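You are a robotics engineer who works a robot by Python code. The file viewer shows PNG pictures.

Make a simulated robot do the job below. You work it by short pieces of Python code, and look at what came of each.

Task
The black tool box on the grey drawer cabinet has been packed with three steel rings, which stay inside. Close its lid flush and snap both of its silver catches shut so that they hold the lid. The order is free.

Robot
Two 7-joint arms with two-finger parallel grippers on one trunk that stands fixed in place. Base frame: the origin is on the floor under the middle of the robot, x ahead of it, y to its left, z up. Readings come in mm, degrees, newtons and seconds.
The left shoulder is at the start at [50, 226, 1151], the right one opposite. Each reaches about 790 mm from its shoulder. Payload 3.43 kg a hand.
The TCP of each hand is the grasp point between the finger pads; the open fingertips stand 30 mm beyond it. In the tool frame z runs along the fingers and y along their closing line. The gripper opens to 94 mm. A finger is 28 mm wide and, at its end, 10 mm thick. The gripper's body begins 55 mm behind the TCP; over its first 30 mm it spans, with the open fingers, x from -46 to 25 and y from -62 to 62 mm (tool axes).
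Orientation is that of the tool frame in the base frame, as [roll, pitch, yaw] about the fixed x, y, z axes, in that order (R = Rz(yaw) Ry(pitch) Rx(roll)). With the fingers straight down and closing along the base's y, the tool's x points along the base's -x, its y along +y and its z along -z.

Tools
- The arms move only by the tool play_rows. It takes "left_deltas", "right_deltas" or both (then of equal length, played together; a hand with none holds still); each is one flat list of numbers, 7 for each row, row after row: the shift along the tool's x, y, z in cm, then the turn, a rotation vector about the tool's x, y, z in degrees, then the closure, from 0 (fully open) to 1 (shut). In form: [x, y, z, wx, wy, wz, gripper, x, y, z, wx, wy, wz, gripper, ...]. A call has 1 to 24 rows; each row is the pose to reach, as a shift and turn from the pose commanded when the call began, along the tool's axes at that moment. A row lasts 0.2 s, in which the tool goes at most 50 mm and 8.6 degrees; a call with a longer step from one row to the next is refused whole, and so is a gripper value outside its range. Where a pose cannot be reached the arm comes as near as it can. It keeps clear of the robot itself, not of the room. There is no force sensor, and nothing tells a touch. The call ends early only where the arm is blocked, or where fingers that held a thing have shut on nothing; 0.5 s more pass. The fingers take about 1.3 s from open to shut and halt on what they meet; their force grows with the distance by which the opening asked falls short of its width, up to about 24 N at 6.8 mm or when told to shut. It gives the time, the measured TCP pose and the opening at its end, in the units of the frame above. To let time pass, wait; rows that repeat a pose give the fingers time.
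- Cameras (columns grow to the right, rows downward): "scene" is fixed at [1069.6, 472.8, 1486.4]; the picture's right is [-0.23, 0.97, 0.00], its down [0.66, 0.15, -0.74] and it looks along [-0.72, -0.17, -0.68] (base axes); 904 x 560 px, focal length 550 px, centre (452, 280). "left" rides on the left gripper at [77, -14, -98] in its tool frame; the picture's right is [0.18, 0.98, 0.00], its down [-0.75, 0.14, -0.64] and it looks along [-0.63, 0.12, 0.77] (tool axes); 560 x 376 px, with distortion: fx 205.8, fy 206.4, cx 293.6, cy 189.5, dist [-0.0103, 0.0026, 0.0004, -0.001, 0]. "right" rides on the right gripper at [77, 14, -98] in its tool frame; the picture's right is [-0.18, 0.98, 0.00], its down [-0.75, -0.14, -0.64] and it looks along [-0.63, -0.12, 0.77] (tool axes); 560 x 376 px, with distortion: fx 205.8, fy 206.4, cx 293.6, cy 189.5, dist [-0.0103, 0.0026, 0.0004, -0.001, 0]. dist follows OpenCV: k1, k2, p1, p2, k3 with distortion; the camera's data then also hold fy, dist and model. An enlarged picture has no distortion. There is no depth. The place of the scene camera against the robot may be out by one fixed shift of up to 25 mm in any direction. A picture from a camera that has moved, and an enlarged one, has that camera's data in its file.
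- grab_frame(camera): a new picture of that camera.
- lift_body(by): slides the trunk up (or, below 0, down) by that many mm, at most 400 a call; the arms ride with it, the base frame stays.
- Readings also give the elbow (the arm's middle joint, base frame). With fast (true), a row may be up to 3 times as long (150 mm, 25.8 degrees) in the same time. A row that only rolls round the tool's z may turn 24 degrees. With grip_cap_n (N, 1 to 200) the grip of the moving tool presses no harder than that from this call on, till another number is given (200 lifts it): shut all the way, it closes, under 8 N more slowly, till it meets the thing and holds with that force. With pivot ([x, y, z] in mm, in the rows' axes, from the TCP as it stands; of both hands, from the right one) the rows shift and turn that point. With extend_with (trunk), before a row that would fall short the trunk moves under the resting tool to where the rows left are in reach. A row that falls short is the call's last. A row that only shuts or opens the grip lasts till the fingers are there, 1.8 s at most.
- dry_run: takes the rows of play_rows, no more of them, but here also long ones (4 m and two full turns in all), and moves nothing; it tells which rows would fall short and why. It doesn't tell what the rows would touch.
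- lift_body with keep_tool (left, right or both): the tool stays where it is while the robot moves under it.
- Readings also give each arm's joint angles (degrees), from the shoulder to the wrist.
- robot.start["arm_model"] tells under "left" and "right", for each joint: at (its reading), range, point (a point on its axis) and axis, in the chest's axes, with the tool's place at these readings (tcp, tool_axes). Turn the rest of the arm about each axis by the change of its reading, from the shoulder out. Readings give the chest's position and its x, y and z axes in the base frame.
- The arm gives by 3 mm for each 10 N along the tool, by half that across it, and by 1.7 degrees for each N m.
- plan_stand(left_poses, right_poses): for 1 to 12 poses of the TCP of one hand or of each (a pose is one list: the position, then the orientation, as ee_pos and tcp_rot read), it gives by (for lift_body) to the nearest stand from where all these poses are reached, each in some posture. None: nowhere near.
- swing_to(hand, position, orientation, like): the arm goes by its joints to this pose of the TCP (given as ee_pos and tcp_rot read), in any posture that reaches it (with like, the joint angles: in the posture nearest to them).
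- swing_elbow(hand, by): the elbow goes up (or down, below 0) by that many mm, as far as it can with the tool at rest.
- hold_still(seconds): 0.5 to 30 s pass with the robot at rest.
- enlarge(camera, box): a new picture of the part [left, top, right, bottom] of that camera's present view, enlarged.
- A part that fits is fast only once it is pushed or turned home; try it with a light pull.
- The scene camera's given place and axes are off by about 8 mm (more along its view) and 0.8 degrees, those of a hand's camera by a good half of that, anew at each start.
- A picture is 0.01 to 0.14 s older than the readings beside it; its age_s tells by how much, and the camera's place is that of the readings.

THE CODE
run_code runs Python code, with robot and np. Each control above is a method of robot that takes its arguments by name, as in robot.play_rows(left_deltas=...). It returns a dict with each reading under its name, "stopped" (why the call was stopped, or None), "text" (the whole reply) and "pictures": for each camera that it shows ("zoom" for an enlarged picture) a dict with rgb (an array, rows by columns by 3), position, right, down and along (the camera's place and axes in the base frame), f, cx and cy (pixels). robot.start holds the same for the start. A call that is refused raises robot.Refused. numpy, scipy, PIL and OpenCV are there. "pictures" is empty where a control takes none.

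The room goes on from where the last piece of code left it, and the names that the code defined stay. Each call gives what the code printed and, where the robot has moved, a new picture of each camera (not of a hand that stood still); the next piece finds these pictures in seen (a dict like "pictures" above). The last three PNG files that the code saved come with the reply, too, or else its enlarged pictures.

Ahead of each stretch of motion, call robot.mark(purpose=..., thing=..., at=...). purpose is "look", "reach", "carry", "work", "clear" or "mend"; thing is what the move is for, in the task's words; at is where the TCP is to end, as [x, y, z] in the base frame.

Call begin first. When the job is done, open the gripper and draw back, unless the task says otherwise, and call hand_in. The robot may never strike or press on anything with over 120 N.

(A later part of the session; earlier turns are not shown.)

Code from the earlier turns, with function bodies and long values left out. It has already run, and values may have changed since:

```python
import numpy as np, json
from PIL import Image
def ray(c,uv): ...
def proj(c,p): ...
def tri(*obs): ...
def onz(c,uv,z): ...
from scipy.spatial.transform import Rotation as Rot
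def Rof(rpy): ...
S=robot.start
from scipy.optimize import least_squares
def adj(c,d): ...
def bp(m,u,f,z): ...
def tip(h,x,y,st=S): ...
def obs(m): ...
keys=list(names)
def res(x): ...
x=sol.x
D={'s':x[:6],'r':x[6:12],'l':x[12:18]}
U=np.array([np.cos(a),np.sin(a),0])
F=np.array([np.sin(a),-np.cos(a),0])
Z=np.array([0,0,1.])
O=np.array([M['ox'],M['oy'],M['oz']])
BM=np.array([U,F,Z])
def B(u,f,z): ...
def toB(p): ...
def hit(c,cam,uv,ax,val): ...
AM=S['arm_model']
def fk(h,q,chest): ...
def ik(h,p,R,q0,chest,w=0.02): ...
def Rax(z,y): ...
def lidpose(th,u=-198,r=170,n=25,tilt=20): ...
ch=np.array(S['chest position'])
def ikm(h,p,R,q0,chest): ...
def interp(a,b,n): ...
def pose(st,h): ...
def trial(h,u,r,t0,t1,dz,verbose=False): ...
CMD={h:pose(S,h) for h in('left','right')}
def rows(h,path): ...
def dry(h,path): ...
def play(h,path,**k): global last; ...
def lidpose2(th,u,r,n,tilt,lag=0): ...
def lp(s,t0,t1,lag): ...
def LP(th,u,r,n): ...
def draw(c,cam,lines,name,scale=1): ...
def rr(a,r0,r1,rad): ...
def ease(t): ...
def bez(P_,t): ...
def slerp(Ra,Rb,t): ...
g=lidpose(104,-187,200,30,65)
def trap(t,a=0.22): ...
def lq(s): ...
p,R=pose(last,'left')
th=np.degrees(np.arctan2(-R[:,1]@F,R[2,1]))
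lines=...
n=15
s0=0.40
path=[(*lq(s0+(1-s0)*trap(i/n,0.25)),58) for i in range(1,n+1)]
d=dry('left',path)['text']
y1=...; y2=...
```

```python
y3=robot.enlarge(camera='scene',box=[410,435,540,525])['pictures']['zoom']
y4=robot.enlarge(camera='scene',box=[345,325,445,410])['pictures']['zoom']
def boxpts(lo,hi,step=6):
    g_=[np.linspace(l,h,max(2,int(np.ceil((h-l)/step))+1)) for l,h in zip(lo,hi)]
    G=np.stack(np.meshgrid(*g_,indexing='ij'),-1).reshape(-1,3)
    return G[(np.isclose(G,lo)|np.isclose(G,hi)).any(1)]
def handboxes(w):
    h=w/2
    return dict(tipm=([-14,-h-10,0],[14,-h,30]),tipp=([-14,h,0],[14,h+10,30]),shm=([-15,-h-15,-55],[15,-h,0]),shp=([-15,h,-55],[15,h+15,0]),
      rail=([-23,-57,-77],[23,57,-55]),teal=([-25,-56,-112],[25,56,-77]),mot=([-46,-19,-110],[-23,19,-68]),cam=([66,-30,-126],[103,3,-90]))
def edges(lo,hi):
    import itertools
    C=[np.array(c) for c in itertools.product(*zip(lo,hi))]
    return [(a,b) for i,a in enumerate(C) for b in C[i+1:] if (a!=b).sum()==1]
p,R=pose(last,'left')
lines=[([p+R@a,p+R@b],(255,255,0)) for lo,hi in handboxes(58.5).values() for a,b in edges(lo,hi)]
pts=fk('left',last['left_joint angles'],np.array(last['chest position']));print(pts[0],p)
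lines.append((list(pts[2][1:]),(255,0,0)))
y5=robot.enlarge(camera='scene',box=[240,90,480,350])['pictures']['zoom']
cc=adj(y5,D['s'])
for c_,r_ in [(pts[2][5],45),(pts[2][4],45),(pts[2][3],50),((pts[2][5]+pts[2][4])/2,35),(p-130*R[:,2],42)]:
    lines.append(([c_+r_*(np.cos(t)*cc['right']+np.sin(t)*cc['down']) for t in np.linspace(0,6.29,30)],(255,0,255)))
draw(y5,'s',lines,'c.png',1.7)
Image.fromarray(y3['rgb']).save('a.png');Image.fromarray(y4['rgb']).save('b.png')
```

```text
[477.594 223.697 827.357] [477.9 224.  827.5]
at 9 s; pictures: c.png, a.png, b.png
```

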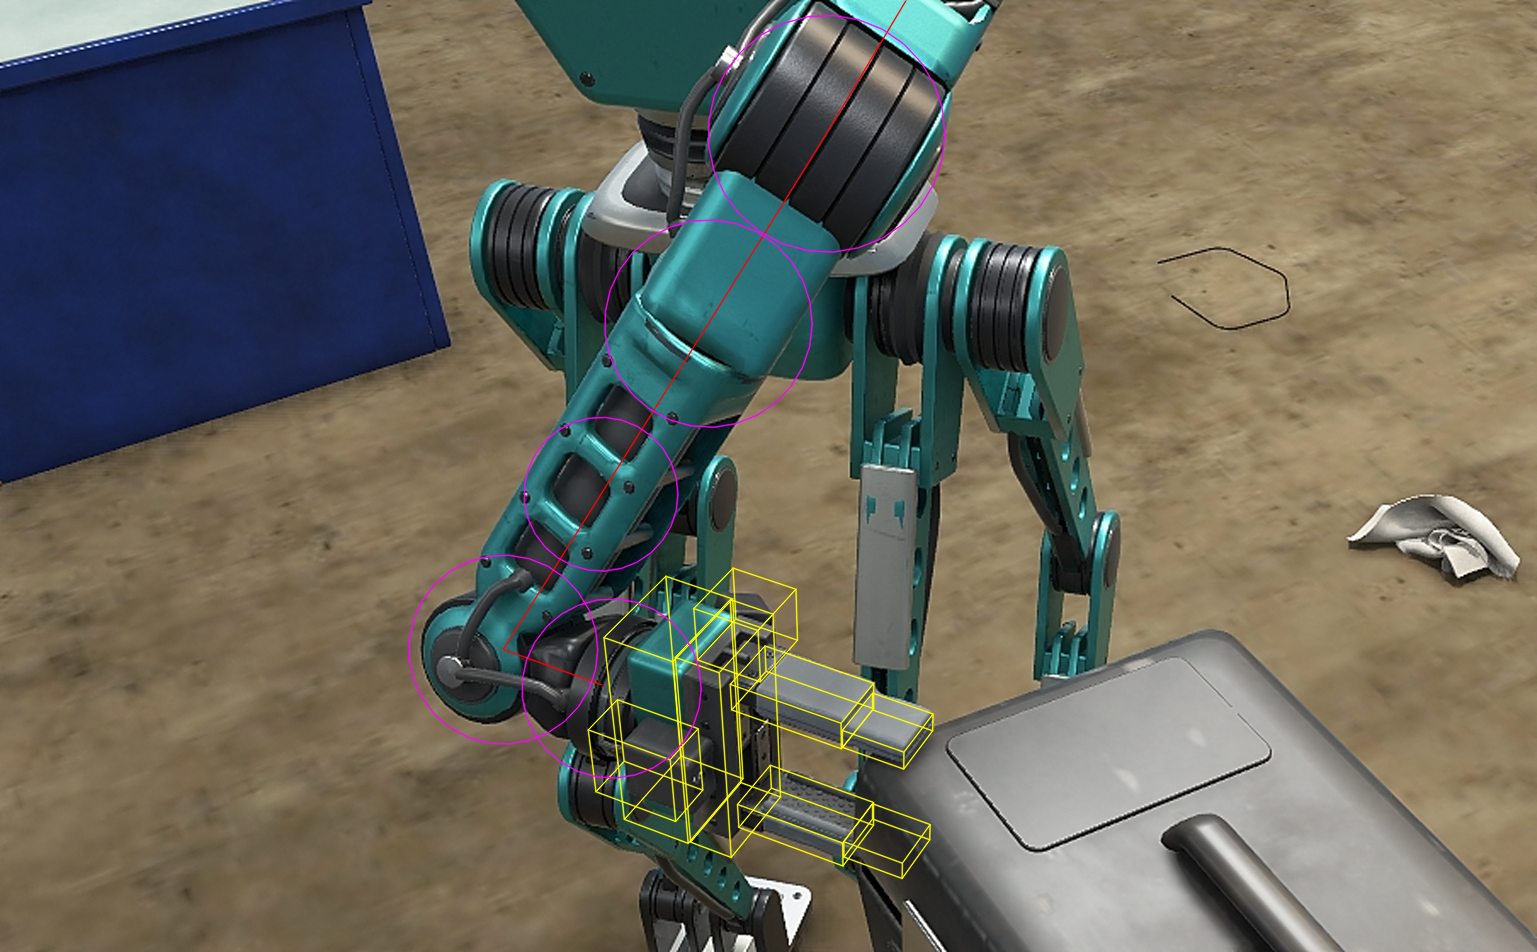

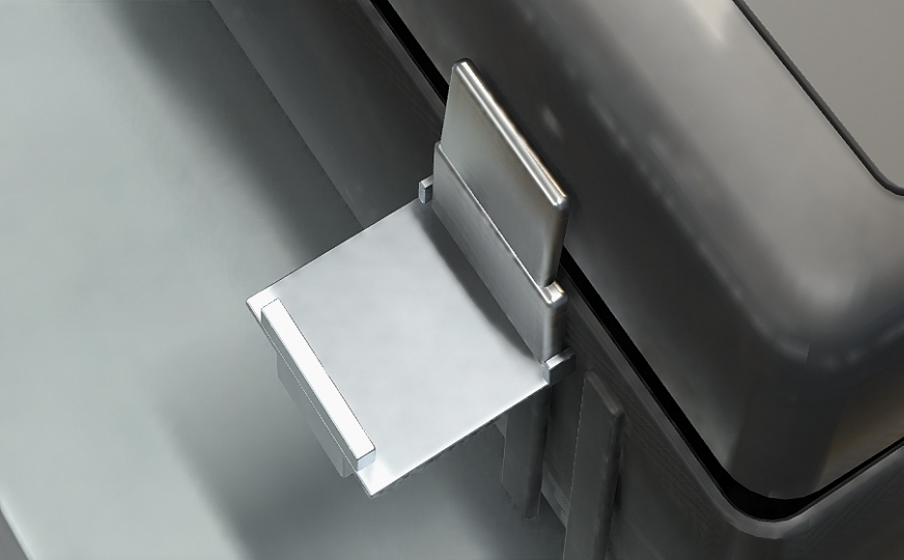

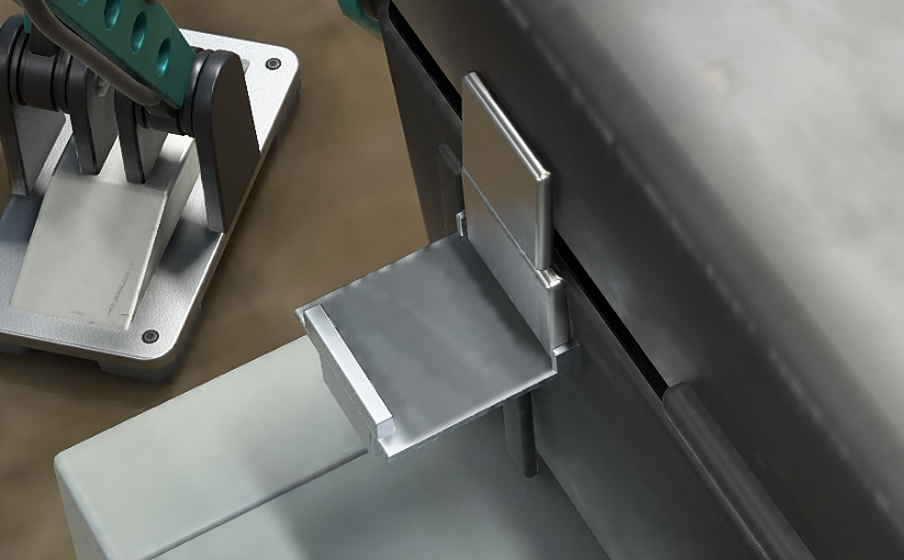

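```python
def Rh(az,el,roll):
    a,e,r_=np.radians([az,el,roll])
    z=np.cos(e)*(np.cos(a)*U+np.sin(a)*F)-np.sin(e)*Z
    out=-np.sin(a)*U+np.cos(a)*F;up=np.sin(e)*(np.cos(a)*U+np.sin(a)*F)+np.cos(e)*Z
    return Rax(z,np.cos(r_)*up+np.sin(r_)*out)   # roll 0: y up, camera towards the box; 90: camera up
def sdbox(Pb,lo,hi):
    lo=np.array(lo,float);hi=np.array(hi,float);q=np.abs(Pb-(lo+hi)/2)-(hi-lo)/2
    return np.linalg.norm(np.maximum(q,0),axis=-1)+np.minimum(q.max(-1),0)
ENV=[([-200,2,-126],[200,210,51]),([-80,92,50],[80,120,80]),([-38,205,3],[38,218,13]),([-230,-120,-700],[202,335,-126]),([-158,205,-120],[158,213,-12])]
def sdenv(Pb): return np.min([sdbox(Pb,*e) for e in ENV],0)
HF,HZ=210.5,-26.
def sdcatch(Pb,uc,phi):
    t=np.radians(phi);f=Pb[:,1]-HF;z=Pb[:,2]-HZ
    Q=np.c_[Pb[:,0]-uc,f*np.cos(t)+z*np.sin(t),f*np.sin(t)-z*np.cos(t)]
    return np.min([sdbox(Q,[-25.4,3,3.8],[25.4,49.4,6]),sdbox(Q,[-18,46,4],[18,49.4,18.5]),sdbox(Q,[-20,44.5,-3],[20,49.4,4])],0)
_hp={}
def handpts(w):
    w=round(w)
    if w not in _hp:_hp[w]={k:boxpts(lo,hi,2 if k in('tipm','shm') else 6) for k,(lo,hi) in handboxes(w).items()}
    return _hp[w]
def tb(Pw): return (Pw-O)@BM.T
def armspheres(q,c):
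    p,R,J=fk('left',q,c);Sx=[]
    for t in np.linspace(0,1,14): Sx.append((J[3]+(J[5]-J[3])*t,42))
    for t in np.linspace(0,1,8): Sx.append((J[1]+(J[3]-J[1])*t,50))
    Sx+=[(J[3],58),(J[5],52),(p-130*R[:,2],44),(p-160*R[:,2],40)]
    return np.array([s[0] for s in Sx]),np.array([s[1] for s in Sx])
def fpose(tipB,az,el,roll,w):
    R=Rh(az,el,roll);return B(*tipB)-R@[0,-w/2-5,30],R
def clear(p,R,w,q,c):
    d={k:float(sdenv(tb(p+v@R.T)).min()) for k,v in handpts(w).items()}
    if q is not None:
        C,r_=armspheres(q,c);d['arm']=float((sdenv(tb(C))-r_).min())
    return d
qn=np.array(last['left_joint angles']);out=[]
print('max wrist dist',np.linalg.norm(np.diff(np.array(AM['left']['point'])[[1,3,5]],axis=0),axis=1))
for dz in (-175,-130):
  c=ch+[0,0,dz];sh=c+[50,225.6,0]
  for az in (-5,0,5,10):
    for el in (25,32,40):
      for roll in (20,35,50,70):
        w=94;dist=[];cl=[]
        for tipB in [(112,245,-62),(120,242,10)]:
            p,R=fpose(tipB,az,el,roll,w);W=p-190*R[:,2];dist.append(np.linalg.norm(W-sh))
            d=clear(p,R,w,None,c)
            C=np.array([sh+(W-sh)*t for t in np.linspace(.4,1,20)]);d['line']=float(sdenv(tb(C)).min()-42)
            k=min(d,key=d.get);cl.append((round(d[k]),k,round(d['line'])))
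        if max(dist)<597: out.append((min(cl)[0],dz,az,el,roll,np.round(dist),cl))
for o in sorted(out,key=lambda o:-o[0])[:30]:print(o)
```

```text
max wrist dist [304.433 294.627]
(5, -175, 10, 40, 70, array([593., 589.]), [(5, 'rail', 14), (12, 'shm', 76)])
(0, -175, 5, 32, 50, array([591., 586.]), [(0, 'teal', 6), (10, 'shm', 67)])
(-1, -175, 10, 40, 50, array([596., 594.]), [(-1, 'teal', 22), (8, 'shm', 85)])
(-3, -175, 5, 32, 70, array([592., 586.]), [(-3, 'line', -3), (13, 'shm', 57)])
(-3, -130, 10, 32, 70, array([592., 580.]), [(-3, 'line', -3), (9, 'shm', 58)])
(-4, -175, 5, 32, 35, array([588., 584.]), [(-4, 'teal', 10), (8, 'shm', 73)])
(-4, -175, 10, 32, 50, array([581., 575.]), [(-4, 'rail', 2), (5, 'shm', 66)])
(-4, -130, 10, 32, 50, array([591., 580.]), [(-4, 'rail', 5), (5, 'shm', 69)])
(-5, -175, 10, 40, 35, array([595., 594.]), [(-5, 'teal', 27), (6, 'shm', 85)])
(-7, -175, 10, 32, 35, array([579., 575.]), [(-7, 'teal', 6), (3, 'shm', 72)])
(-7, -175, 10, 32, 70, array([581., 574.]), [(-7, 'line', -7), (9, 'shm', 55)])
(-7, -130, 5, 25, 50, array([595., 581.]), [(-7, 'line', -7), (8, 'shm', 53)])
(-7, -130, 10, 32, 35, array([588., 579.]), [(-7, 'teal', 9), (3, 'shm', 74)])
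(-8, -175, 0, 25, 50, array([595., 587.]), [(-8, 'line', -8), (15, 'shm', 51)])
(-8, -175, 10, 40, 20, array([593., 592.]), [(-8, 'teal', 29), (5, 'shm', 83)])
(-9, -175, 0, 25, 35, array([590., 583.]), [(-9, 'cam', -4), (11, 'rail', 56)])
(-12, -175, 5, 25, 35, array([578., 571.]), [(-12, 'cam', -8), (5, 'rail', 54)])
(-12, -130, 5, 25, 35, array([590., 577.]), [(-12, 'cam', -4), (5, 'rail', 57)])
(-12, -130, 10, 25, 35, array([579., 567.]), [(-12, 'cam', -11), (1, 'shm', 53)])
(-13, -175, 0, 32, 20, array([593., 589.]), [(-13, 'cam', 15), (11, 'rail', 78)])
(-13, -175, 5, 25, 50, array([583., 575.]), [(-13, 'line', -13), (8, 'shm', 48)])
(-13, -175, 5, 32, 20, array([583., 580.]), [(-13, 'cam', 12), (7, 'rail', 77)])
(-13, -175, 10, 25, 35, array([568., 561.]), [(-13, 'line', -13), (1, 'shm', 52)])
(-13, -175, 10, 32, 20, array([575., 572.]), [(-13, 'cam', 8), (2, 'shm', 72)])
(-13, -130, 5, 32, 20, array([593., 584.]), [(-13, 'cam', 15), (7, 'rail', 80)])
(-13, -130, 10, 32, 20, array([584., 576.]), [(-13, 'cam', 9), (2, 'shm', 77)])
(-14, -130, 10, 25, 50, array([583., 570.]), [(-14, 'line', -14), (2, 'shm', 48)])
(-18, -175, 10, 25, 50, array([571., 563.]), [(-18, 'line', -18), (2, 'shm', 46)])
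(-20, -175, -5, 25, 20, array([594., 588.]), [(-20, 'cam', 2), (15, 'rail', 62)])
(-21, -175, 0, 25, 20, array([583., 577.]), [(-21, 'cam', -2), (9, 'rail', 60)])
at 9 s; pictures: none, as the robot has not moved
```

```python
def under(az,el,roll,w,uo=97,fo=250,uc=112.2):
    R=Rh(az,el,roll);H=handpts(w);fin=np.vstack([H['tipm'],H['shm']])
    cs=np.array([[x,y,30] for x in(-14,14) for y in(-w/2,-w/2-10)])@R.T@BM.T
    k=np.argmax(cs[:,0]-cs[:,1]);pb=np.array([uo,fo,-70])-cs[k]
    G=fin@R.T@BM.T+pb
    m=(G[:,0]>uc-25.4)&(G[:,1]<260);dzz=(-32-G[m,2]).min()
    m=(G[:,0]>uc-18)&(G[:,1]<260)&(G[:,1]>256)
    if m.any():dzz=min(dzz,(-44.5-G[m,2]).min())
    pb[2]+=dzz-4
    return B(*pb),R
out=[]
for az in (-10,-5,0,5,10,15):
  for el in (28,34,40,46,52):
    for roll in (0,20,40,60,80,100):
      for w in (94,50):
        p,R=under(az,el,roll,w);W=p-190*R[:,2]
        sh=ch+[50,225.6,-175];dist=np.linalg.norm(W-sh)
        if dist>594: continue
        d=clear(p,R,w,None,None)
        C=np.array([sh+(W-sh)*t for t in np.linspace(.4,1,20)]);d['line']=float(sdenv(tb(C)).min()-42)
        k=min(d,key=d.get);out.append((round(d[k]),k,az,el,roll,w,round(dist),round(d['line']),toB(p+R@[0,-w/2-5,30]).round()))
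for o in sorted(out,key=lambda o:-o[0])[:30]:print(o)
```

```text
(17, 'shm', 10, 46, 80, 94, 589, 26, array([ 87., 256., -60.]))
(16, 'teal', 5, 46, 100, 94, 589, 19, array([ 86., 252., -58.]))
(15, 'rail', 10, 40, 60, 94, 587, 21, array([ 89., 260., -62.]))
(14, 'line', 5, 40, 80, 94, 592, 14, array([ 88., 257., -62.]))
(13, 'shm', 15, 52, 80, 94, 592, 37, array([ 85., 254., -59.]))
(12, 'line', 10, 40, 80, 94, 579, 12, array([ 88., 256., -61.]))
(12, 'shm', 15, 46, 60, 94, 589, 31, array([ 87., 259., -63.]))
(11, 'teal', 10, 40, 40, 94, 591, 28, array([ 91., 263., -63.]))
(10, 'line', 5, 34, 60, 94, 590, 10, array([ 91., 261., -63.]))
(9, 'rail', 0, 40, 80, 50, 590, 10, array([ 89., 257., -62.]))
(9, 'cam', 5, 34, 40, 94, 590, 18, array([ 93., 264., -62.]))
(9, 'rail', 10, 52, 100, 94, 587, 30, array([ 85., 250., -58.]))
(9, 'teal', 15, 40, 60, 94, 576, 18, array([ 88., 259., -62.]))
(9, 'teal', 15, 46, 80, 94, 579, 23, array([ 86., 255., -60.]))
(7, 'rail', 10, 40, 20, 94, 582, 42, array([ 89., 260., -51.]))
(7, 'teal', 10, 46, 100, 94, 577, 16, array([ 86., 251., -58.]))
(6, 'cam', 5, 40, 20, 94, 591, 42, array([ 90., 261., -54.]))
(6, 'cam', 10, 34, 40, 94, 579, 14, array([ 92., 263., -62.]))
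(6, 'line', 10, 34, 60, 94, 577, 6, array([ 90., 260., -63.]))
(5, 'rail', 15, 40, 40, 94, 581, 26, array([ 90., 263., -62.]))
(5, 'teal', 15, 40, 80, 94, 568, 8, array([ 87., 255., -61.]))
(4, 'line', 0, 40, 100, 50, 582, 4, array([ 88., 252., -60.]))
(4, 'rail', 0, 46, 100, 50, 589, 19, array([ 86., 252., -59.]))
(4, 'line', 5, 40, 100, 94, 581, 4, array([ 87., 252., -59.]))
(4, 'rail', 5, 46, 80, 50, 587, 21, array([ 87., 257., -62.]))
(3, 'line', 5, 28, 40, 94, 582, 3, array([ 93., 264., -63.]))
(3, 'rail', 5, 40, 80, 50, 578, 6, array([ 88., 257., -62.]))
(2, 'line', 15, 34, 60, 94, 566, 2, array([ 89., 260., -63.]))
(2, 'teal', 15, 46, 20, 94, 591, 51, array([ 87., 259., -53.]))
(1, 'line', 0, 34, 60, 50, 588, 1, array([ 92., 261., -64.]))
at 9 s; pictures: none, as the robot has not moved
```

```python
def tabpt(phi,a=48.,b=18.5):
    t=np.radians(phi);return HF+a*np.cos(t)+b*np.sin(t),HZ+a*np.sin(t)-b*np.cos(t)
def cpose(uc,phi,ori,du,s,yo,w=94):
    # the finger's point (x=14, y=-57+yo, z=30-s) lies on the tab's outer edge, du from its near corner
    R=Rh(*ori);f,z=tabpt(phi)
    return B(uc-18+du,f,z)-R@[14,-w/2-10+yo,30-s],R
def simphi(p,R,uc,phi0=0,w=94):
    H=handpts(w);G=tb(p+np.vstack(list(H.values()))@R.T)
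    for phi in np.arange(phi0,110,0.5):
        if sdcatch(G,uc,phi).min()>0.3: return phi
    return 110
def c1(t):
    phi=-9+t*101
    return cpose(-112.2,phi,(-10,30,55-15*t),10*np.clip((t-.3)/.6,0,1),14+4*t,5*(1-np.clip((t-.1)/.4,0,1)))
ph=0;q=qn.copy();c0=np.array(last['chest position'])
p0,R0=CMD['left'];K0=c1(0)
def tipof(p,R,w): return p+R@[0,-w/2-5,30]
path=[(p0-R0[:,2]*d_,R0,58) for d_ in (3,11,22,34)]
t0=tipof(*path[-1]);t1=tipof(*K0,94)
n=13
for i in range(1,n+1):
    t=i/n;s=np.interp(t,np.linspace(0,1,200),[ (lambda x:(0.5*(x**3-2*x*x+x)+(-2*x**3+3*x*x)))(x) for x in np.linspace(0,1,200)])
    w=58+36*ease((t-.1)/.6);R=slerp(R0,K0[1],trap(t/0.92,0.25))
    tp=bez([t0,t0-R0[:,2]*45,t1-55*U+5*F,t1],s)
    path.append((tp-R@[0,-w/2-5,30],R,w))
prev=(p0,R0)
for p,R,w in path:
    q,e=ikm('left',p,R,q,c0);d=clear(p,R,w,q,c0);k=min(d,key=d.get)
    G=tb(p+np.vstack(list(handpts(w).values()))@R.T)
    print(toB(tipof(p,R,w)).round(),round(w),k,round(d[k]),'catch',round(sdcatch(G,-112.2,0).min()),q.round(),round(np.linalg.norm(p-prev[0])),round(np.degrees(Rot.from_matrix(prev[1].T@R).magnitude()),1));prev=(p,R)
pathA=path
print(dry('left',pathA)['text'])
for t in np.linspace(0,1,12):
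    p,R=c1(t);ph=simphi(p,R,-112.2,ph);q,e=ikm('left',p,R,q,c0);d=clear(p,R,94,q,c0);k=min(d,key=d.get)
    print(round(-9+t*101),ph,k,round(d[k]),q.round(),round(e))
print(dry('left',pathA+[(*c1(t),94) for t in np.linspace(0,1,7)[1:]])['text'])
```

```text
[-180.  184.   10.] 58 tipm -22 catch 53 [  77.   -6. -147.   59.   68. -115.   70.] 3 0.0
[-186.  189.   11.] 58 tipm -17 catch 56 [  77.   -7. -147.   59.   69. -115.   70.] 8 0.0
[-195.  195.   11.] 58 tipm -9 catch 62 [  77.   -8. -147.   58.   70. -115.   70.] 11 0.0
[-205.  202.   12.] 58 tipm 0 catch 71 [  77.  -10. -147.   58.   71. -115.   70.] 12 0.0
[-210.  206.   12.] 58 tipm 6 catch 75 [  77.  -11. -147.   58.   71. -115.   68.] 6 1.4
[-214.  212.    9.] 59 tipm 13 catch 77 [  77.  -12. -147.   57.   70. -115.   64.] 7 4.2
[-216.  219.    4.] 62 tipm 18 catch 78 [  76.  -10. -144.   58.   64. -115.   57.] 9 6.9
[-214.  227.   -4.] 68 tipm 19 catch 74 [  74.   -8. -138.   59.   55. -114.   47.] 13 8.3
[-208.  236.  -16.] 75 tipm 18 catch 66 [  73.   -6. -135.   58.   50. -111.   38.] 17 8.3
[-197.  244.  -29.] 82 tipm 20 catch 55 [  72.   -5. -132.   56.   45. -106.   28.] 21 8.3
[-184.  251.  -41.] 88 tipm 27 catch 45 [  70.   -4. -130.   53.   41. -100.   18.] 23 8.3
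[-169.  257.  -52.] 92 tipm 32 catch 30 [  69.   -3. -128.   49.   39.  -94.    8.] 23 8.3
[-155.  260.  -61.] 94 tipm 34 catch 21 [  69.   -2. -127.   46.   40.  -87.   -2.] 21 8.3
[-142.  262.  -66.] 94 cam 30 catch 11 [  69.   -1. -127.   43.   41.  -82.  -10.] 16 6.8
[-131.  262.  -68.] 94 cam 31 catch 7 [  69.   -1. -127.   41.   42.  -78.  -15.] 11 4.1
[-125.  262.  -69.] 94 cam 32 catch 4 [  69.   -1. -127.   40.   42.  -77.  -17.] 7 1.3
[-123.  262.  -69.] 94 cam 32 catch 3 [  69.   -1. -127.   39.   42.  -76.  -17.] 2 0.0
left hand would fall short: row 3, 4, 5 (row 3: joint 3, 6 at its end (1 is at the shoulder); short by 10.0 mm and 0.0 degrees; another posture of the arm reaches the last pose; with extend_with the robot looks for a place from which the rows are in reach)
-9 0.0 cam 32 [  69.   -1. -127.   39.   42.  -76.  -17.] 0
0 1.0 cam 38 [  70.   -0. -126.   41.   43.  -77.  -16.] 0
9 11.5 tipm 43 [  71.    0. -126.   42.   43.  -78.  -15.] 0
19 20.0 tipm 45 [  72.    1. -125.   44.   43.  -79.  -14.] 0
28 28.5 tipm 45 [  74.    2. -125.   47.   43.  -80.  -13.] 0
37 38.5 tipm 44 [  75.    4. -124.   49.   43.  -81.  -12.] 0
46 47.5 tipm 42 [  77.    5. -124.   52.   43.  -82.  -10.] 0
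55 56.5 tipm 38 [  78.    7. -124.   55.   43.  -83.   -9.] 0
64 65.5 tipm 35 [  80.    9. -124.   59.   43.  -84.   -7.] 0
74 74.5 tipm 29 [  81.   11. -123.   62.   42.  -85.   -5.] 0
83 84.0 tipm 22 [  82.   13. -123.   65.   42.  -85.   -3.] 0
92 93.0 tipm 15 [  83.   14. -123.   68.   42.  -86.   -1.] 0
left hand would fall short: row 3, 4, 5 (row 3: joint 3, 6 at its end (1 is at the shoulder); short by 10.0 mm and 0.0 degrees; another posture of the arm reaches the last pose; with extend_with the robot looks for a place from which the rows are in reach)
at 9 s; pictures: scene
```

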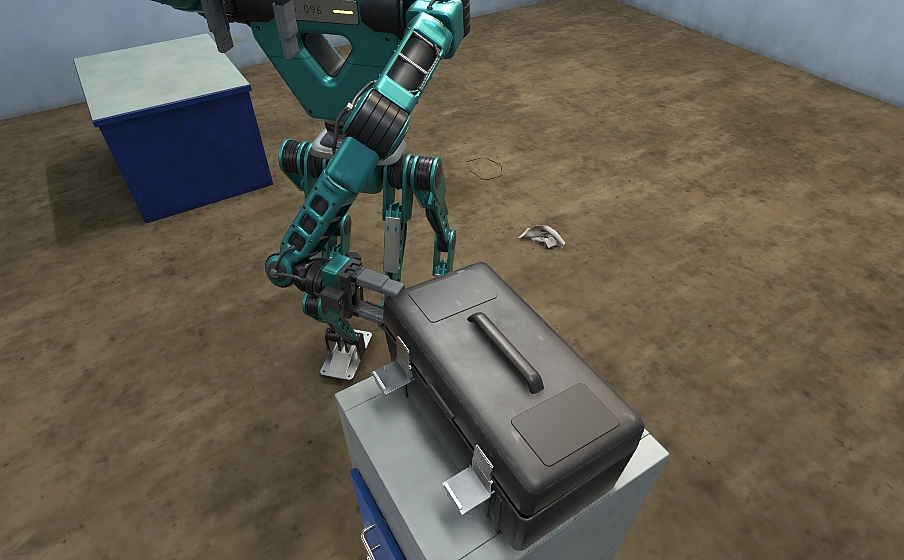

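```python
def check(path,c,q,catches,show=True):
    prev=CMD['left'];q=np.array(q,float)
    for p,R,w in path:
        q,e=ikm('left',p,R,q,c);d=clear(p,R,w,q,c);k=min(d,key=d.get)
        G=tb(p+np.vstack(list(handpts(w).values()))@R.T)
        print(toB(tipof(p,R,w)).round(),round(w),k,round(d[k]),'arm',round(d['arm']),'catch',[round(sdcatch(G,uc,ph).min()) for uc,ph in catches],q.round(),round(e),'step',round(np.linalg.norm(p-prev[0])),round(np.degrees(Rot.from_matrix(prev[1].T@R).magnitude()),1));prev=(p,R)
p0,R0=CMD['left'];ts=tipof(p0,R0,58);path=[]
for d_,tl in ((3,34),(11,31.5),(22,28),(34,24)):
    R=lidpose(4.8,0,0,0,tl)[1];tp=ts-R0[:,2]*d_;tp[2]=ts[2]
    path.append((tp-R@[0,-34,30],R,58))
t0=tipof(*path[-1]);R1=path[-1][1];n=12
for i in range(1,n+1):
    t=i/n;s=0.9*(t**3-2*t*t+t)+(-2*t**3+3*t*t)
    w=58+36*ease((t-.1)/.6);R=slerp(R1,K0[1],trap((t+.08)/1.04,0.25))
    tp=bez([t0,t0-R0[:,2]*45,t1-55*U+5*F,t1],s)
    path.append((tp-R@[0,-w/2-5,30],R,w))
check(path,c0,qn,[(-112.2,0)])
d=dry('left',path)['text'];print(d)
if 'every row' in d:
    robot.mark(purpose='reach',thing='near silver catch',at=path[-1][0].round().tolist())
    r=play('left',path)
    y1=robot.enlarge(camera='left',box=[120,40,360,200])['pictures']['zoom']
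    y2=robot.enlarge(camera='scene',box=[320,310,470,430])['pictures']['zoom']
    y3=robot.enlarge(camera='scene',box=[430,420,660,560])['pictures']['zoom']
```

```text
[-180.  184.   10.] 58 tipm -22 arm 84 catch [53] [  77.   -6. -147.   61.   67. -115.   70.] 0 step 3 1.0
[-186.  189.   10.] 58 tipm -16 arm 92 catch [56] [  78.   -6. -147.   63.   66. -115.   71.] 1 step 8 2.5
[-195.  195.   10.] 58 tipm -8 arm 104 catch [63] [  78.   -7. -147.   66.   65. -115.   73.] 2 step 11 3.5
[-205.  202.   10.] 58 tipm 1 arm 116 catch [72] [  79.   -7. -147.   69.   63. -115.   74.] 4 step 12 4.0
[-212.  209.    9.] 58 tipm 11 arm 125 catch [78] [  79.   -9. -147.   69.   62. -115.   70.] 0 step 10 4.6
[-216.  217.    4.] 59 tipm 17 arm 130 catch [79] [  78.   -7. -143.   69.   57. -115.   62.] 0 step 10 5.9
[-215.  226.   -4.] 63 tipm 18 arm 130 catch [76] [  76.   -5. -139.   69.   51. -114.   53.] 0 step 13 7.4
[-208.  235.  -16.] 70 tipm 16 arm 125 catch [68] [  75.   -4. -136.   67.   46. -111.   43.] 0 step 18 7.5
[-198.  244.  -29.] 78 tipm 19 arm 117 catch [57] [  73.   -2. -134.   63.   42. -106.   33.] 0 step 22 7.5
[-184.  251.  -42.] 85 tipm 27 arm 107 catch [45] [  72.   -1. -131.   59.   39. -101.   22.] 0 step 24 7.5
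[-169.  257.  -53.] 91 tipm 32 arm 97 catch [31] [  70.   -1. -128.   54.   37.  -95.   12.] 0 step 24 7.5
[-155.  260.  -61.] 94 tipm 33 arm 89 catch [21] [  69.   -0. -127.   49.   37.  -88.    2.] 0 step 21 7.5
[-142.  262.  -66.] 94 cam 27 arm 84 catch [11] [  69.   -1. -127.   45.   39.  -83.   -6.] 0 step 17 7.0
[-131.  262.  -68.] 94 cam 28 arm 80 catch [7] [  69.   -1. -127.   42.   41.  -79.  -13.] 0 step 12 4.8
[-125.  262.  -69.] 94 cam 32 arm 78 catch [4] [  69.   -1. -126.   40.   42.  -77.  -17.] 0 step 7 2.4
[-123.  262.  -69.] 94 cam 32 arm 77 catch [3] [  69.   -1. -126.   39.   42.  -77.  -17.] 0 step 2 0.3
left hand would fall short: row 4 (row 4: joint 3, 6 at its end (1 is at the shoulder); short by 14.0 mm and 4.0 degrees; another posture of the arm reaches the last pose; with extend_with the robot looks for a place from which the rows are in reach)
at 9 s; pictures: scene
```

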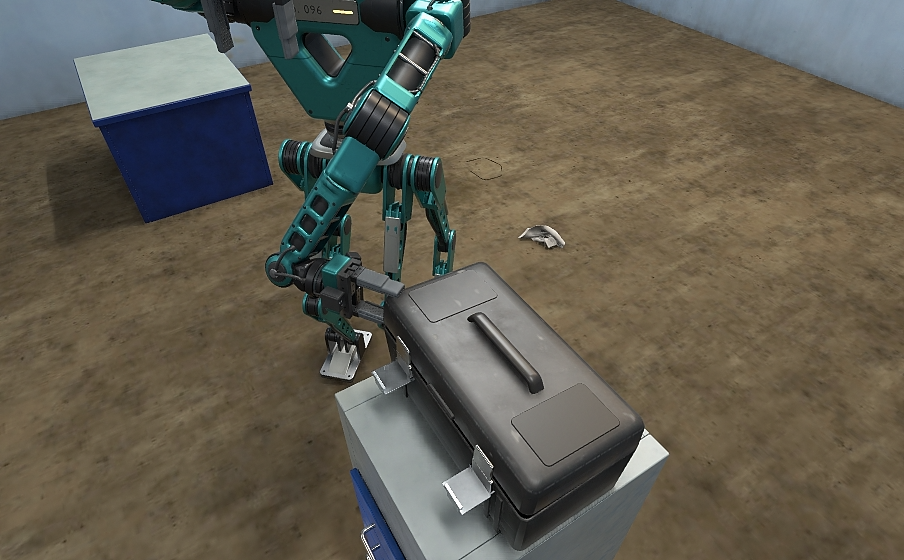

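```python
p0,R0=CMD['left'];ts=tipof(p0,R0,58);path=[];dv=-0.55*U+0.835*F
for d_,pt in ((3,.4),(11,1.5),(22,3.5),(35,6)):
    R=R0@Rot.from_euler('x',pt,degrees=True).as_matrix();tp=ts+dv*d_
    path.append((tp-R@[0,-34,30],R,58))
t0=tipof(*path[-1]);R1=path[-1][1];n=11
for i in range(1,n+1):
    t=i/n;s=1.1*(t**3-2*t*t+t)+(-2*t**3+3*t*t)
    w=58+36*ease((t-.1)/.6);R=slerp(R1,K0[1],trap((t+.06)/1.04,0.25))
    tp=bez([t0,t0+dv*45,t1-45*U+5*F,t1],s)
    path.append((tp-R@[0,-w/2-5,30],R,w))
check(path,c0,qn,[(-112.2,0)])
d=dry('left',path)['text'];print(d)
if 'every row' in d:
    robot.mark(purpose='reach',thing='near silver catch',at=path[-1][0].round().tolist())
    r=play('left',path)
    y1=robot.enlarge(camera='left',box=[120,40,360,200])['pictures']['zoom']
    y2=robot.enlarge(camera='scene',box=[320,310,470,430])['pictures']['zoom']
    y3=robot.enlarge(camera='scene',box=[430,420,660,560])['pictures']['zoom']
```

```text
[-179.  185.   10.] 58 tipm -22 arm 83 catch [52] [  77.   -6. -146.   59.   67. -115.   69.] 0 step 3 0.4
[-183.  192.   10.] 58 tipm -17 arm 89 catch [53] [  77.   -6. -145.   59.   67. -115.   69.] 0 step 7 1.1
[-190.  201.   10.] 58 tipm -10 arm 98 catch [57] [  77.   -6. -142.   59.   66. -115.   68.] 0 step 10 2.0
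[-197.  212.   10.] 58 tipm -1 arm 108 catch [63] [  77.   -6. -139.   58.   65. -115.   67.] 0 step 12 2.5
[-202.  223.    8.] 58 tipm 8 arm 118 catch [66] [  76.   -7. -137.   56.   61. -115.   61.] 0 step 13 4.1
[-203.  234.    0.] 60 tipm 14 arm 123 catch [64] [  74.   -7. -135.   54.   57. -113.   53.] 0 step 14 6.5
[-198.  243.  -11.] 65 tipm 21 arm 123 catch [57] [  73.   -7. -134.   53.   52. -110.   44.] 0 step 16 8.5
[-189.  251.  -25.] 73 tipm 27 arm 118 catch [46] [  71.   -6. -132.   50.   47. -106.   34.] 0 step 19 8.6
[-177.  256.  -39.] 81 tipm 32 arm 110 catch [37] [  70.   -5. -130.   47.   43. -101.   24.] 0 step 21 8.6
[-164.  260.  -51.] 88 tipm 34 arm 101 catch [27] [  68.   -4. -128.   44.   40.  -95.   14.] 0 step 22 8.6
[-151.  262.  -60.] 93 tipm 35 arm 93 catch [19] [  68.   -3. -127.   42.   40.  -89.    4.] 0 step 20 8.6
[-139.  263.  -65.] 94 cam 29 arm 86 catch [10] [  68.   -2. -127.   41.   40.  -83.   -5.] 0 step 16 8.6
[-130.  262.  -68.] 94 cam 27 arm 81 catch [7] [  68.   -2. -127.   40.   42.  -79.  -12.] 0 step 11 6.8
[-125.  262.  -69.] 94 cam 31 arm 78 catch [4] [  69.   -1. -127.   40.   42.  -77.  -16.] 0 step 6 3.8
[-123.  262.  -69.] 94 cam 32 arm 77 catch [3] [  69.   -1. -127.   39.   43.  -76.  -17.] 0 step 2 0.9
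every row is in reach
stopped None t 12.8 TCP(box) [-125.9  305.6  -28.8] err(box) [ 0.1 -0.  -0.9] [ 0.1 -0.   0.1] w 92.9 q [67.4, -0.2, -123.0, 38.8, 39.1, -77.1, -18.7] chest [0.3, 0.2, 1153.1]
at 13 s; pictures: scene, left, 054_zoom.png, 055_zoom.png, 056_zoom.png
```

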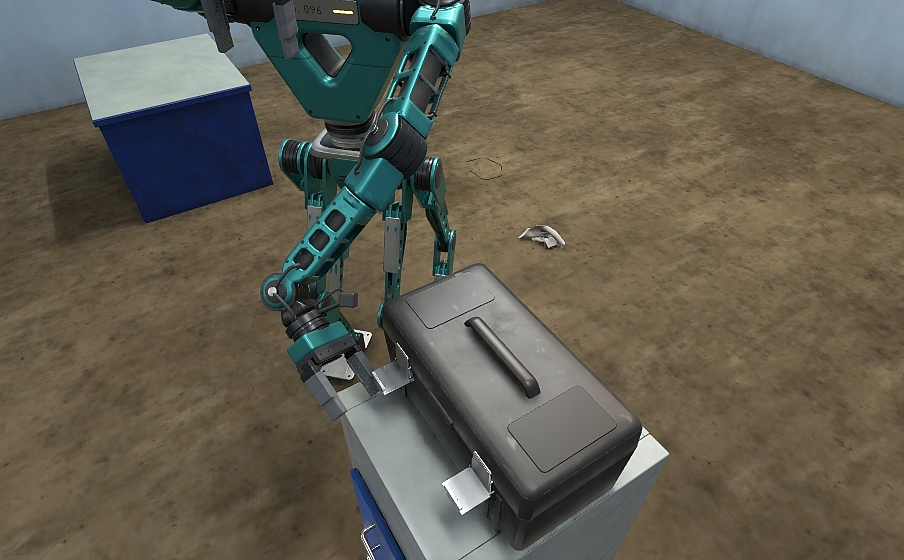

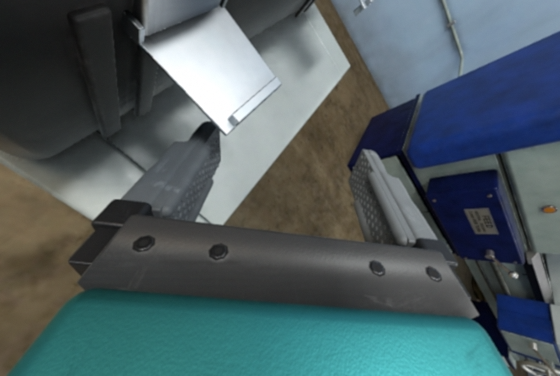

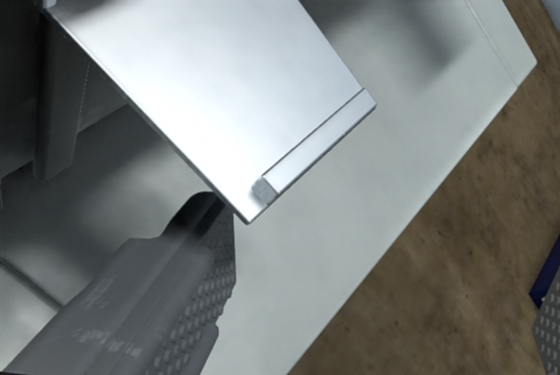

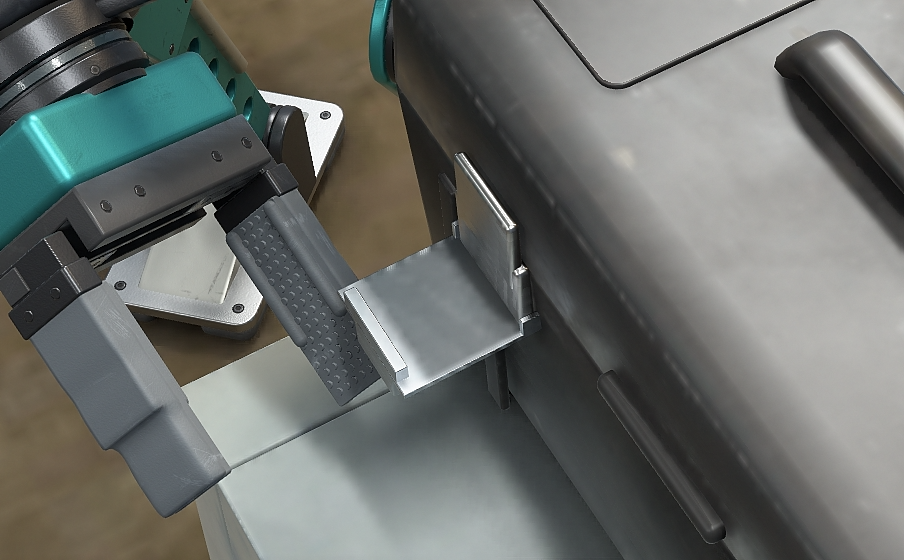

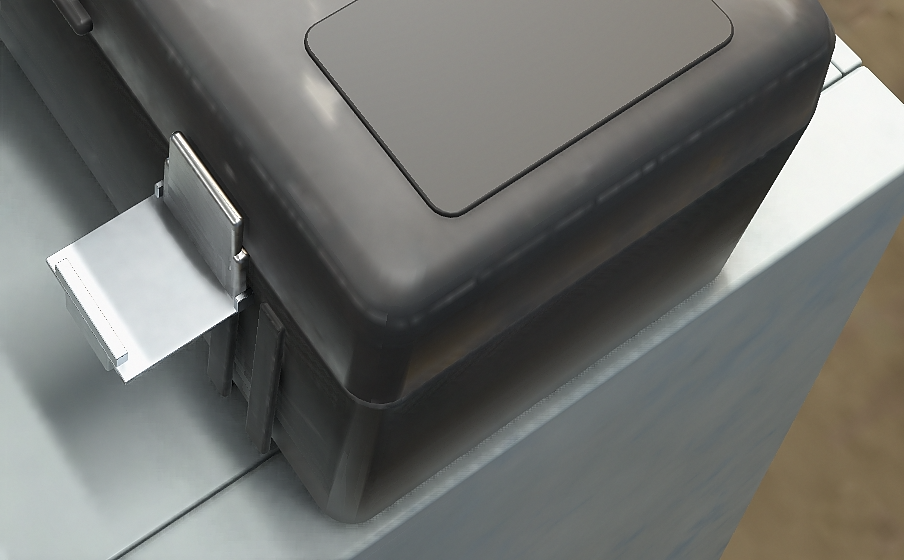

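```python
def CP(uc,phi,u,a,b):
    f,z=tabpt(phi,a,b);return B(uc+u,f,z)
def catchlines(uc,phi,col=(255,0,0)):
    return [([CP(uc,phi,*a),CP(uc,phi,*b)],col) for lo,hi in [([-25.4,3,3.8],[25.4,49.4,6]),([-18,46,6],[18,49.4,18.5])] for a,b in edges(lo,hi)]
def fingerlines(st):
    p,R=pose(st,'left');H=handboxes(st['left_gripper_width'])
    return [([p+R@a,p+R@b],(255,255,0)) for k in('tipm','tipp') for a,b in edges(*H[k])]
lines=catchlines(-112.2,0)+fingerlines(last)
draw(seen['left'],'l',lines,'a.png',2.5);draw(y2,'s',lines,'b.png',1.5)
print('keeper top',hit(y2,'s',(511,228),0,-92.9),hit(y3,'s',(238,220),0,131.2),'lid seam',hit(y3,'s',(440,388),0,199),hit(y3,'s',(700,205),0,199))
```

```text
keeper top [-92.9 213.1  21.1] [131.2 212.3  22.7] lid seam [199.  175.8 -17.2] [199.   61.8  -8.6]
at 13 s; pictures: a.png, b.png
```

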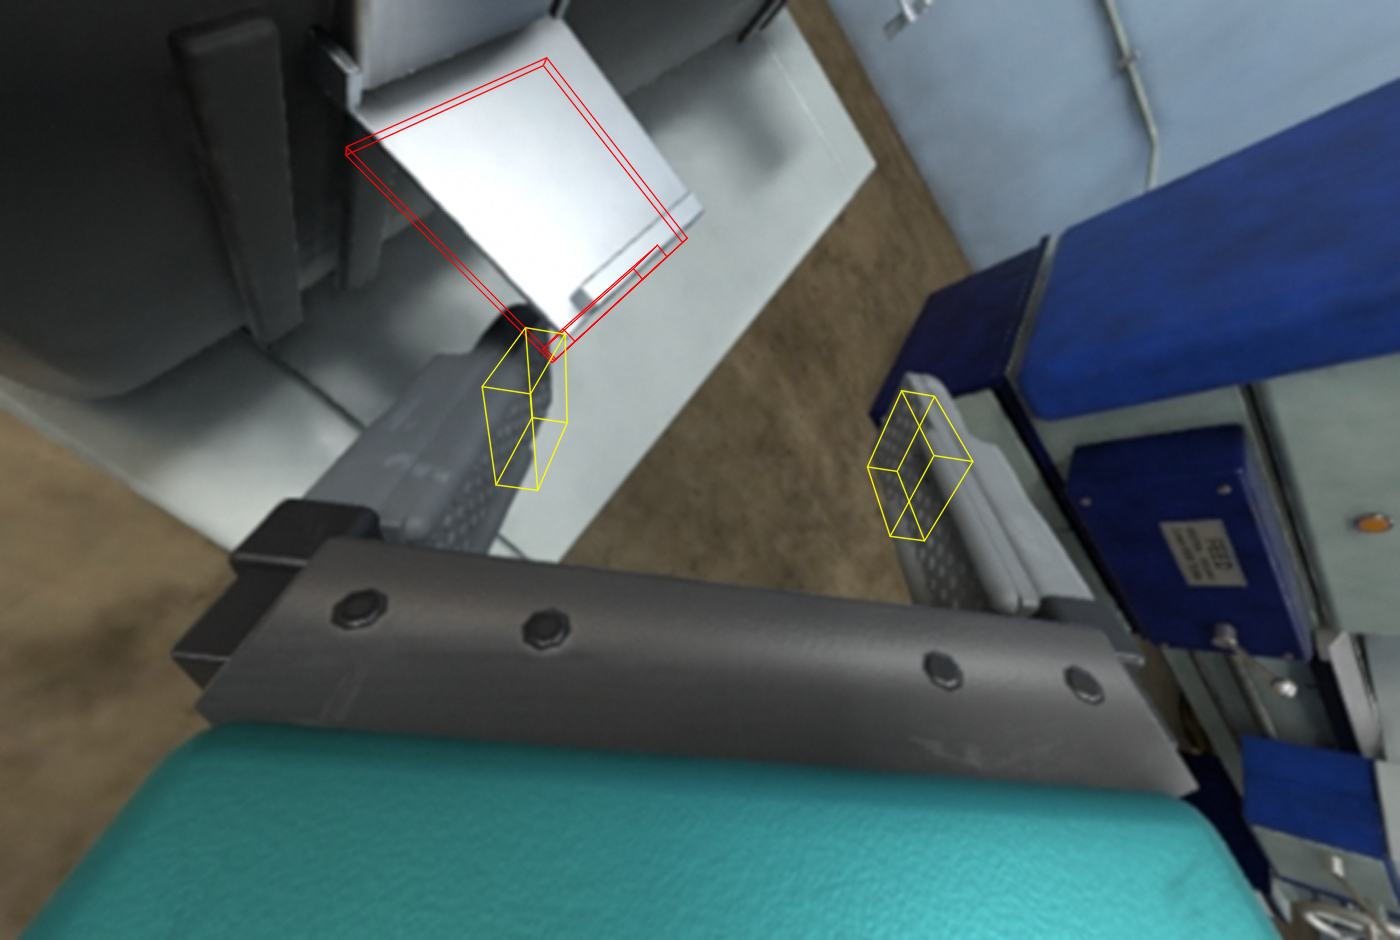

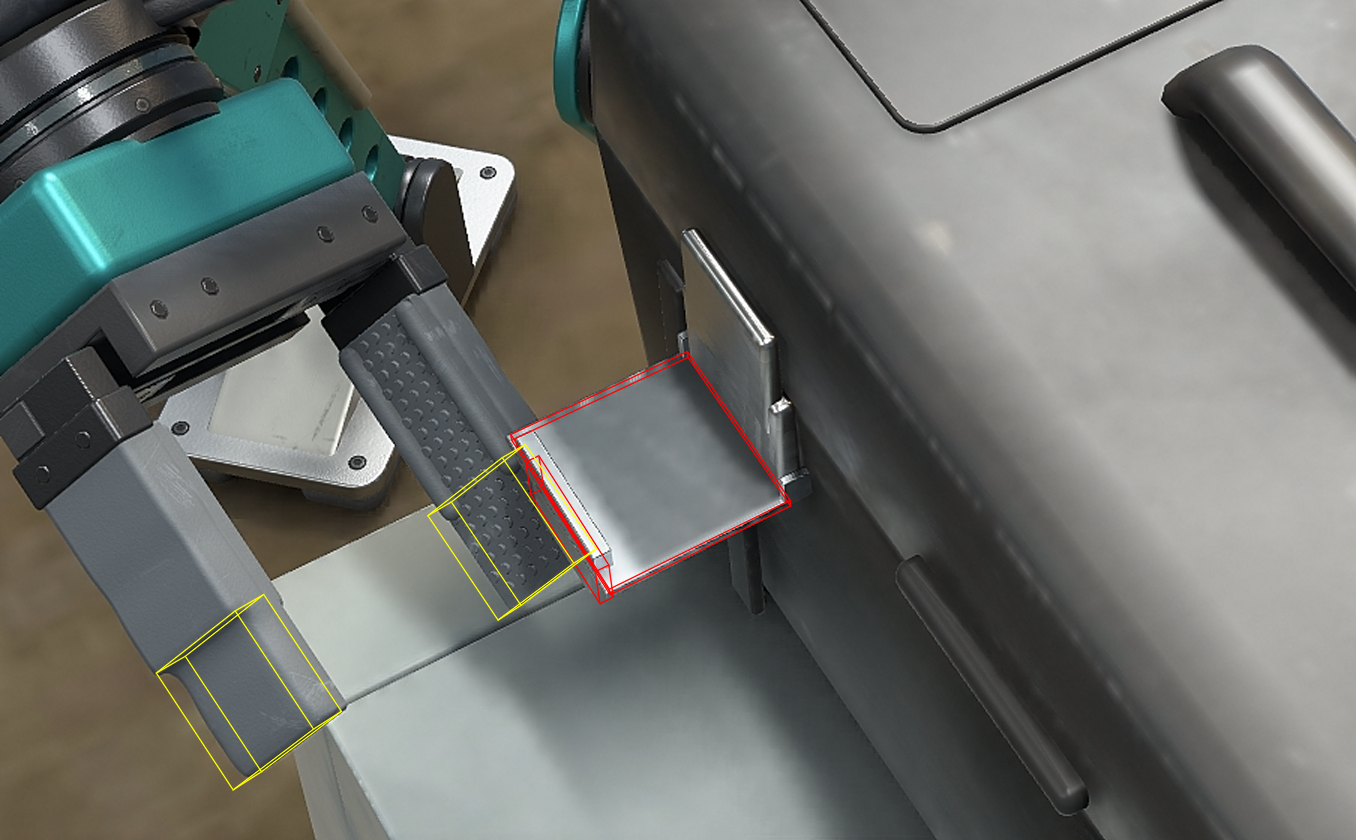

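```python
st2=last;L2=dict(seen['left']);Y2=y2;Y1=y1
RS=pose(S,'left')[1]
def adjl(c,d,st):
    T=pose(st,'left')[1]@RS.T
    return adj(c,np.r_[T@d[:3],T@d[3:]])
def res2(x):
    m=dict(zip(keys,x[18:]));r=[res(x)];dl=x[12:18];h=st2['left_gripper_width']/2
    cl=adjl(L2,dl,st2);cs=adj(Y2,x[:6]);cz=adjl(Y1,dl,st2);Bm=lambda u,f,z:bp(m,u,f,z)
    for p,uv in [(tip('left',-14,-h,st2),(552,396)),(tip('left',14,h,st2),(908,374)),(tip('left',-14,h,st2),(872,450)),
                 (Bm(-m['c1'],m['cb_f'],m['cb_z']),(349,108)),(Bm(-m['c2'],m['cb_f'],m['cb_z']),(556,17))]:
        r.append((proj(cl,p)-np.array(uv)/2.5)/1.2)
    for p,uv in [(Bm(-m['c1'],m['ct_f'],m['ct_z']),(248,223)),(Bm(-m['c2'],m['ct_f'],m['ct_z']),(377,104))]:
        r.append((proj(cz,p)-uv)/1.5)
    for p,uv in [(tip('left',-14,-h,st2),(341,405)),(tip('left',14,h,st2),(231,470))]:
        r.append((proj(cs,p)-uv)/3)
    return np.concatenate(r)
sol2=least_squares(res2,x);x2=sol2.x;M2=dict(zip(keys,x2[18:]))
print(x2[:18].reshape(3,6));print({k:round(float(M2[k]),1) for k in keys});print(sol2.fun[-18:].round(1),np.abs(sol2.fun).max())
for u in(-M2['c1'],-M2['c2'],M2['c2'],M2['c1']):print(toB(bp(M2,u,M2['ct_f'],M2['ct_z'])).round(1),toB(bp(M2,u,M2['cb_f'],M2['cb_z'])).round(1))
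```

```text
[[ 4.78   2.487 -3.411  0.192 -1.007 -0.272]
 [-0.347  1.992  3.147  0.334 -0.467  0.085]
 [ 4.641  2.014 -3.736  0.181 -0.449  0.04 ]]
{'ox': 485.2, 'oy': 504.4, 'oz': 783.6, 'yaw': 44.9, 'h1': 131.1, 'h2': 92.2, 'ct_f': 260.0, 'ct_z': -28.3, 'cb_f': 214.1, 'cb_z': -28.2, 'c1': 137.6, 'c2': 86.4, 'k1': 130.8, 'k2': 92.7, 'ka_f': -45.6, 'ka_z': 210.8, 'kb_f': -77.1, 'kb_z': 203.0, 'rz': -101.2, 'r1u': -89.9, 'r1f': 104.5, 'r2u': 0.3, 'r2f': 104.5, 'r3u': 89.4, 'r3f': 104.5, 'cz': -124.6, 'q1u': -198.0, 'q1f': 312.7}
[ 1.8  2.7 -0.7 -1.1 -0.8  0.5 -0.7 -0.7  0.8  0.4  0.7 -1.3 -1.2  1.2
 -0.7  0.9  1.5 -0.2] 2.6905369928324774
[-135.4  263.5  -27.5] [-135.5  217.6  -27.4]
[-84.2 263.4 -27.5] [-84.3 217.6 -27.4]
[ 88.5 263.4 -27.5] [ 88.5 217.5 -27.4]
[139.7 263.4 -27.5] [139.7 217.5 -27.4]
at 13 s; pictures: none, as the robot has not moved
```

```python
M=M2;D={'s':x2[:6],'r':x2[6:12],'l':x2[12:18]};O=np.array([M['ox'],M['oy'],M['oz']]);HZ=-24.4
n=14;off=CMD['left'][0]-c1(0)[0]
path=[]
for i in range(1,n+1):
    t=trap(i/n,0.25);p,R=c1(t);path.append((p+off*max(0,1-t/0.2),R,94))
check(path,c0,last['left_joint angles'],[])
d=dry('left',path)['text'];print(d)
if 'every row' in d:
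    robot.mark(purpose='work',thing='near silver catch',at=path[-1][0].round().tolist())
    r=play('left',path)
    y1=robot.enlarge(camera='left',box=[80,40,320,200])['pictures']['zoom']
    y2=robot.enlarge(camera='scene',box=[320,310,470,430])['pictures']['zoom']
```

```text
[-124.  259.  -68.] 94 cam 30 arm 75 catch [] [  68.   -0. -123.   39.   39.  -77.  -18.] 0 step 2 0.2
[-124.  262.  -64.] 94 cam 33 arm 77 catch [] [  68.    0. -123.   40.   39.  -78.  -18.] 0 step 5 0.6
[-123.  265.  -58.] 94 cam 39 arm 79 catch [] [  69.    0. -122.   40.   39.  -78.  -18.] 0 step 8 1.0
[-121.  270.  -48.] 94 tipm 44 arm 82 catch [] [  70.    1. -122.   41.   40.  -79.  -17.] 0 step 11 1.4
[-120.  271.  -39.] 94 tipm 45 arm 84 catch [] [  72.    2. -121.   44.   40.  -80.  -16.] 0 step 10 1.4
[-117.  271.  -30.] 94 tipm 45 arm 84 catch [] [  73.    3. -121.   46.   40.  -81.  -15.] 0 step 11 1.4
[-114.  270.  -20.] 94 tipm 43 arm 84 catch [] [  75.    5. -120.   49.   40.  -82.  -13.] 0 step 11 1.4
[-112.  266.  -13.] 94 tipm 40 arm 82 catch [] [  76.    6. -120.   53.   40.  -83.  -11.] 0 step 10 1.4
[-110.  261.   -5.] 94 tipm 37 arm 80 catch [] [  77.    8. -120.   56.   40.  -84.  -10.] 0 step 10 1.4
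[-108.  255.    1.] 94 tipm 31 arm 77 catch [] [  79.   10. -119.   59.   39.  -85.   -8.] 0 step 10 1.4
[-106.  249.    6.] 94 tipm 25 arm 73 catch [] [  80.   13. -119.   63.   39.  -86.   -6.] 0 step 10 1.4
[-105.  243.    9.] 94 tipm 19 arm 70 catch [] [  80.   14. -119.   65.   39.  -87.   -5.] 0 step 7 1.0
[-105.  240.   10.] 94 tipm 16 arm 69 catch [] [  81.   15. -119.   66.   39.  -87.   -4.] 0 step 4 0.6
[-105.  239.   11.] 94 tipm 15 arm 68 catch [] [  81.   15. -119.   67.   39.  -87.   -3.] 0 step 1 0.2
every row is in reach
stopped None t 15.8 TCP(box) [-105.6  273.5   58.2] err(box) [-0.5  0.7 -2.1] [ 0.  -0.2 -0.1] w 92.8 q [80.6, 14.9, -119.3, 66.3, 38.7, -86.9, -3.5] chest [0.5, 0.2, 1153.5]
at 16 s; pictures: scene, left, 060_zoom.png, 061_zoom.png
```

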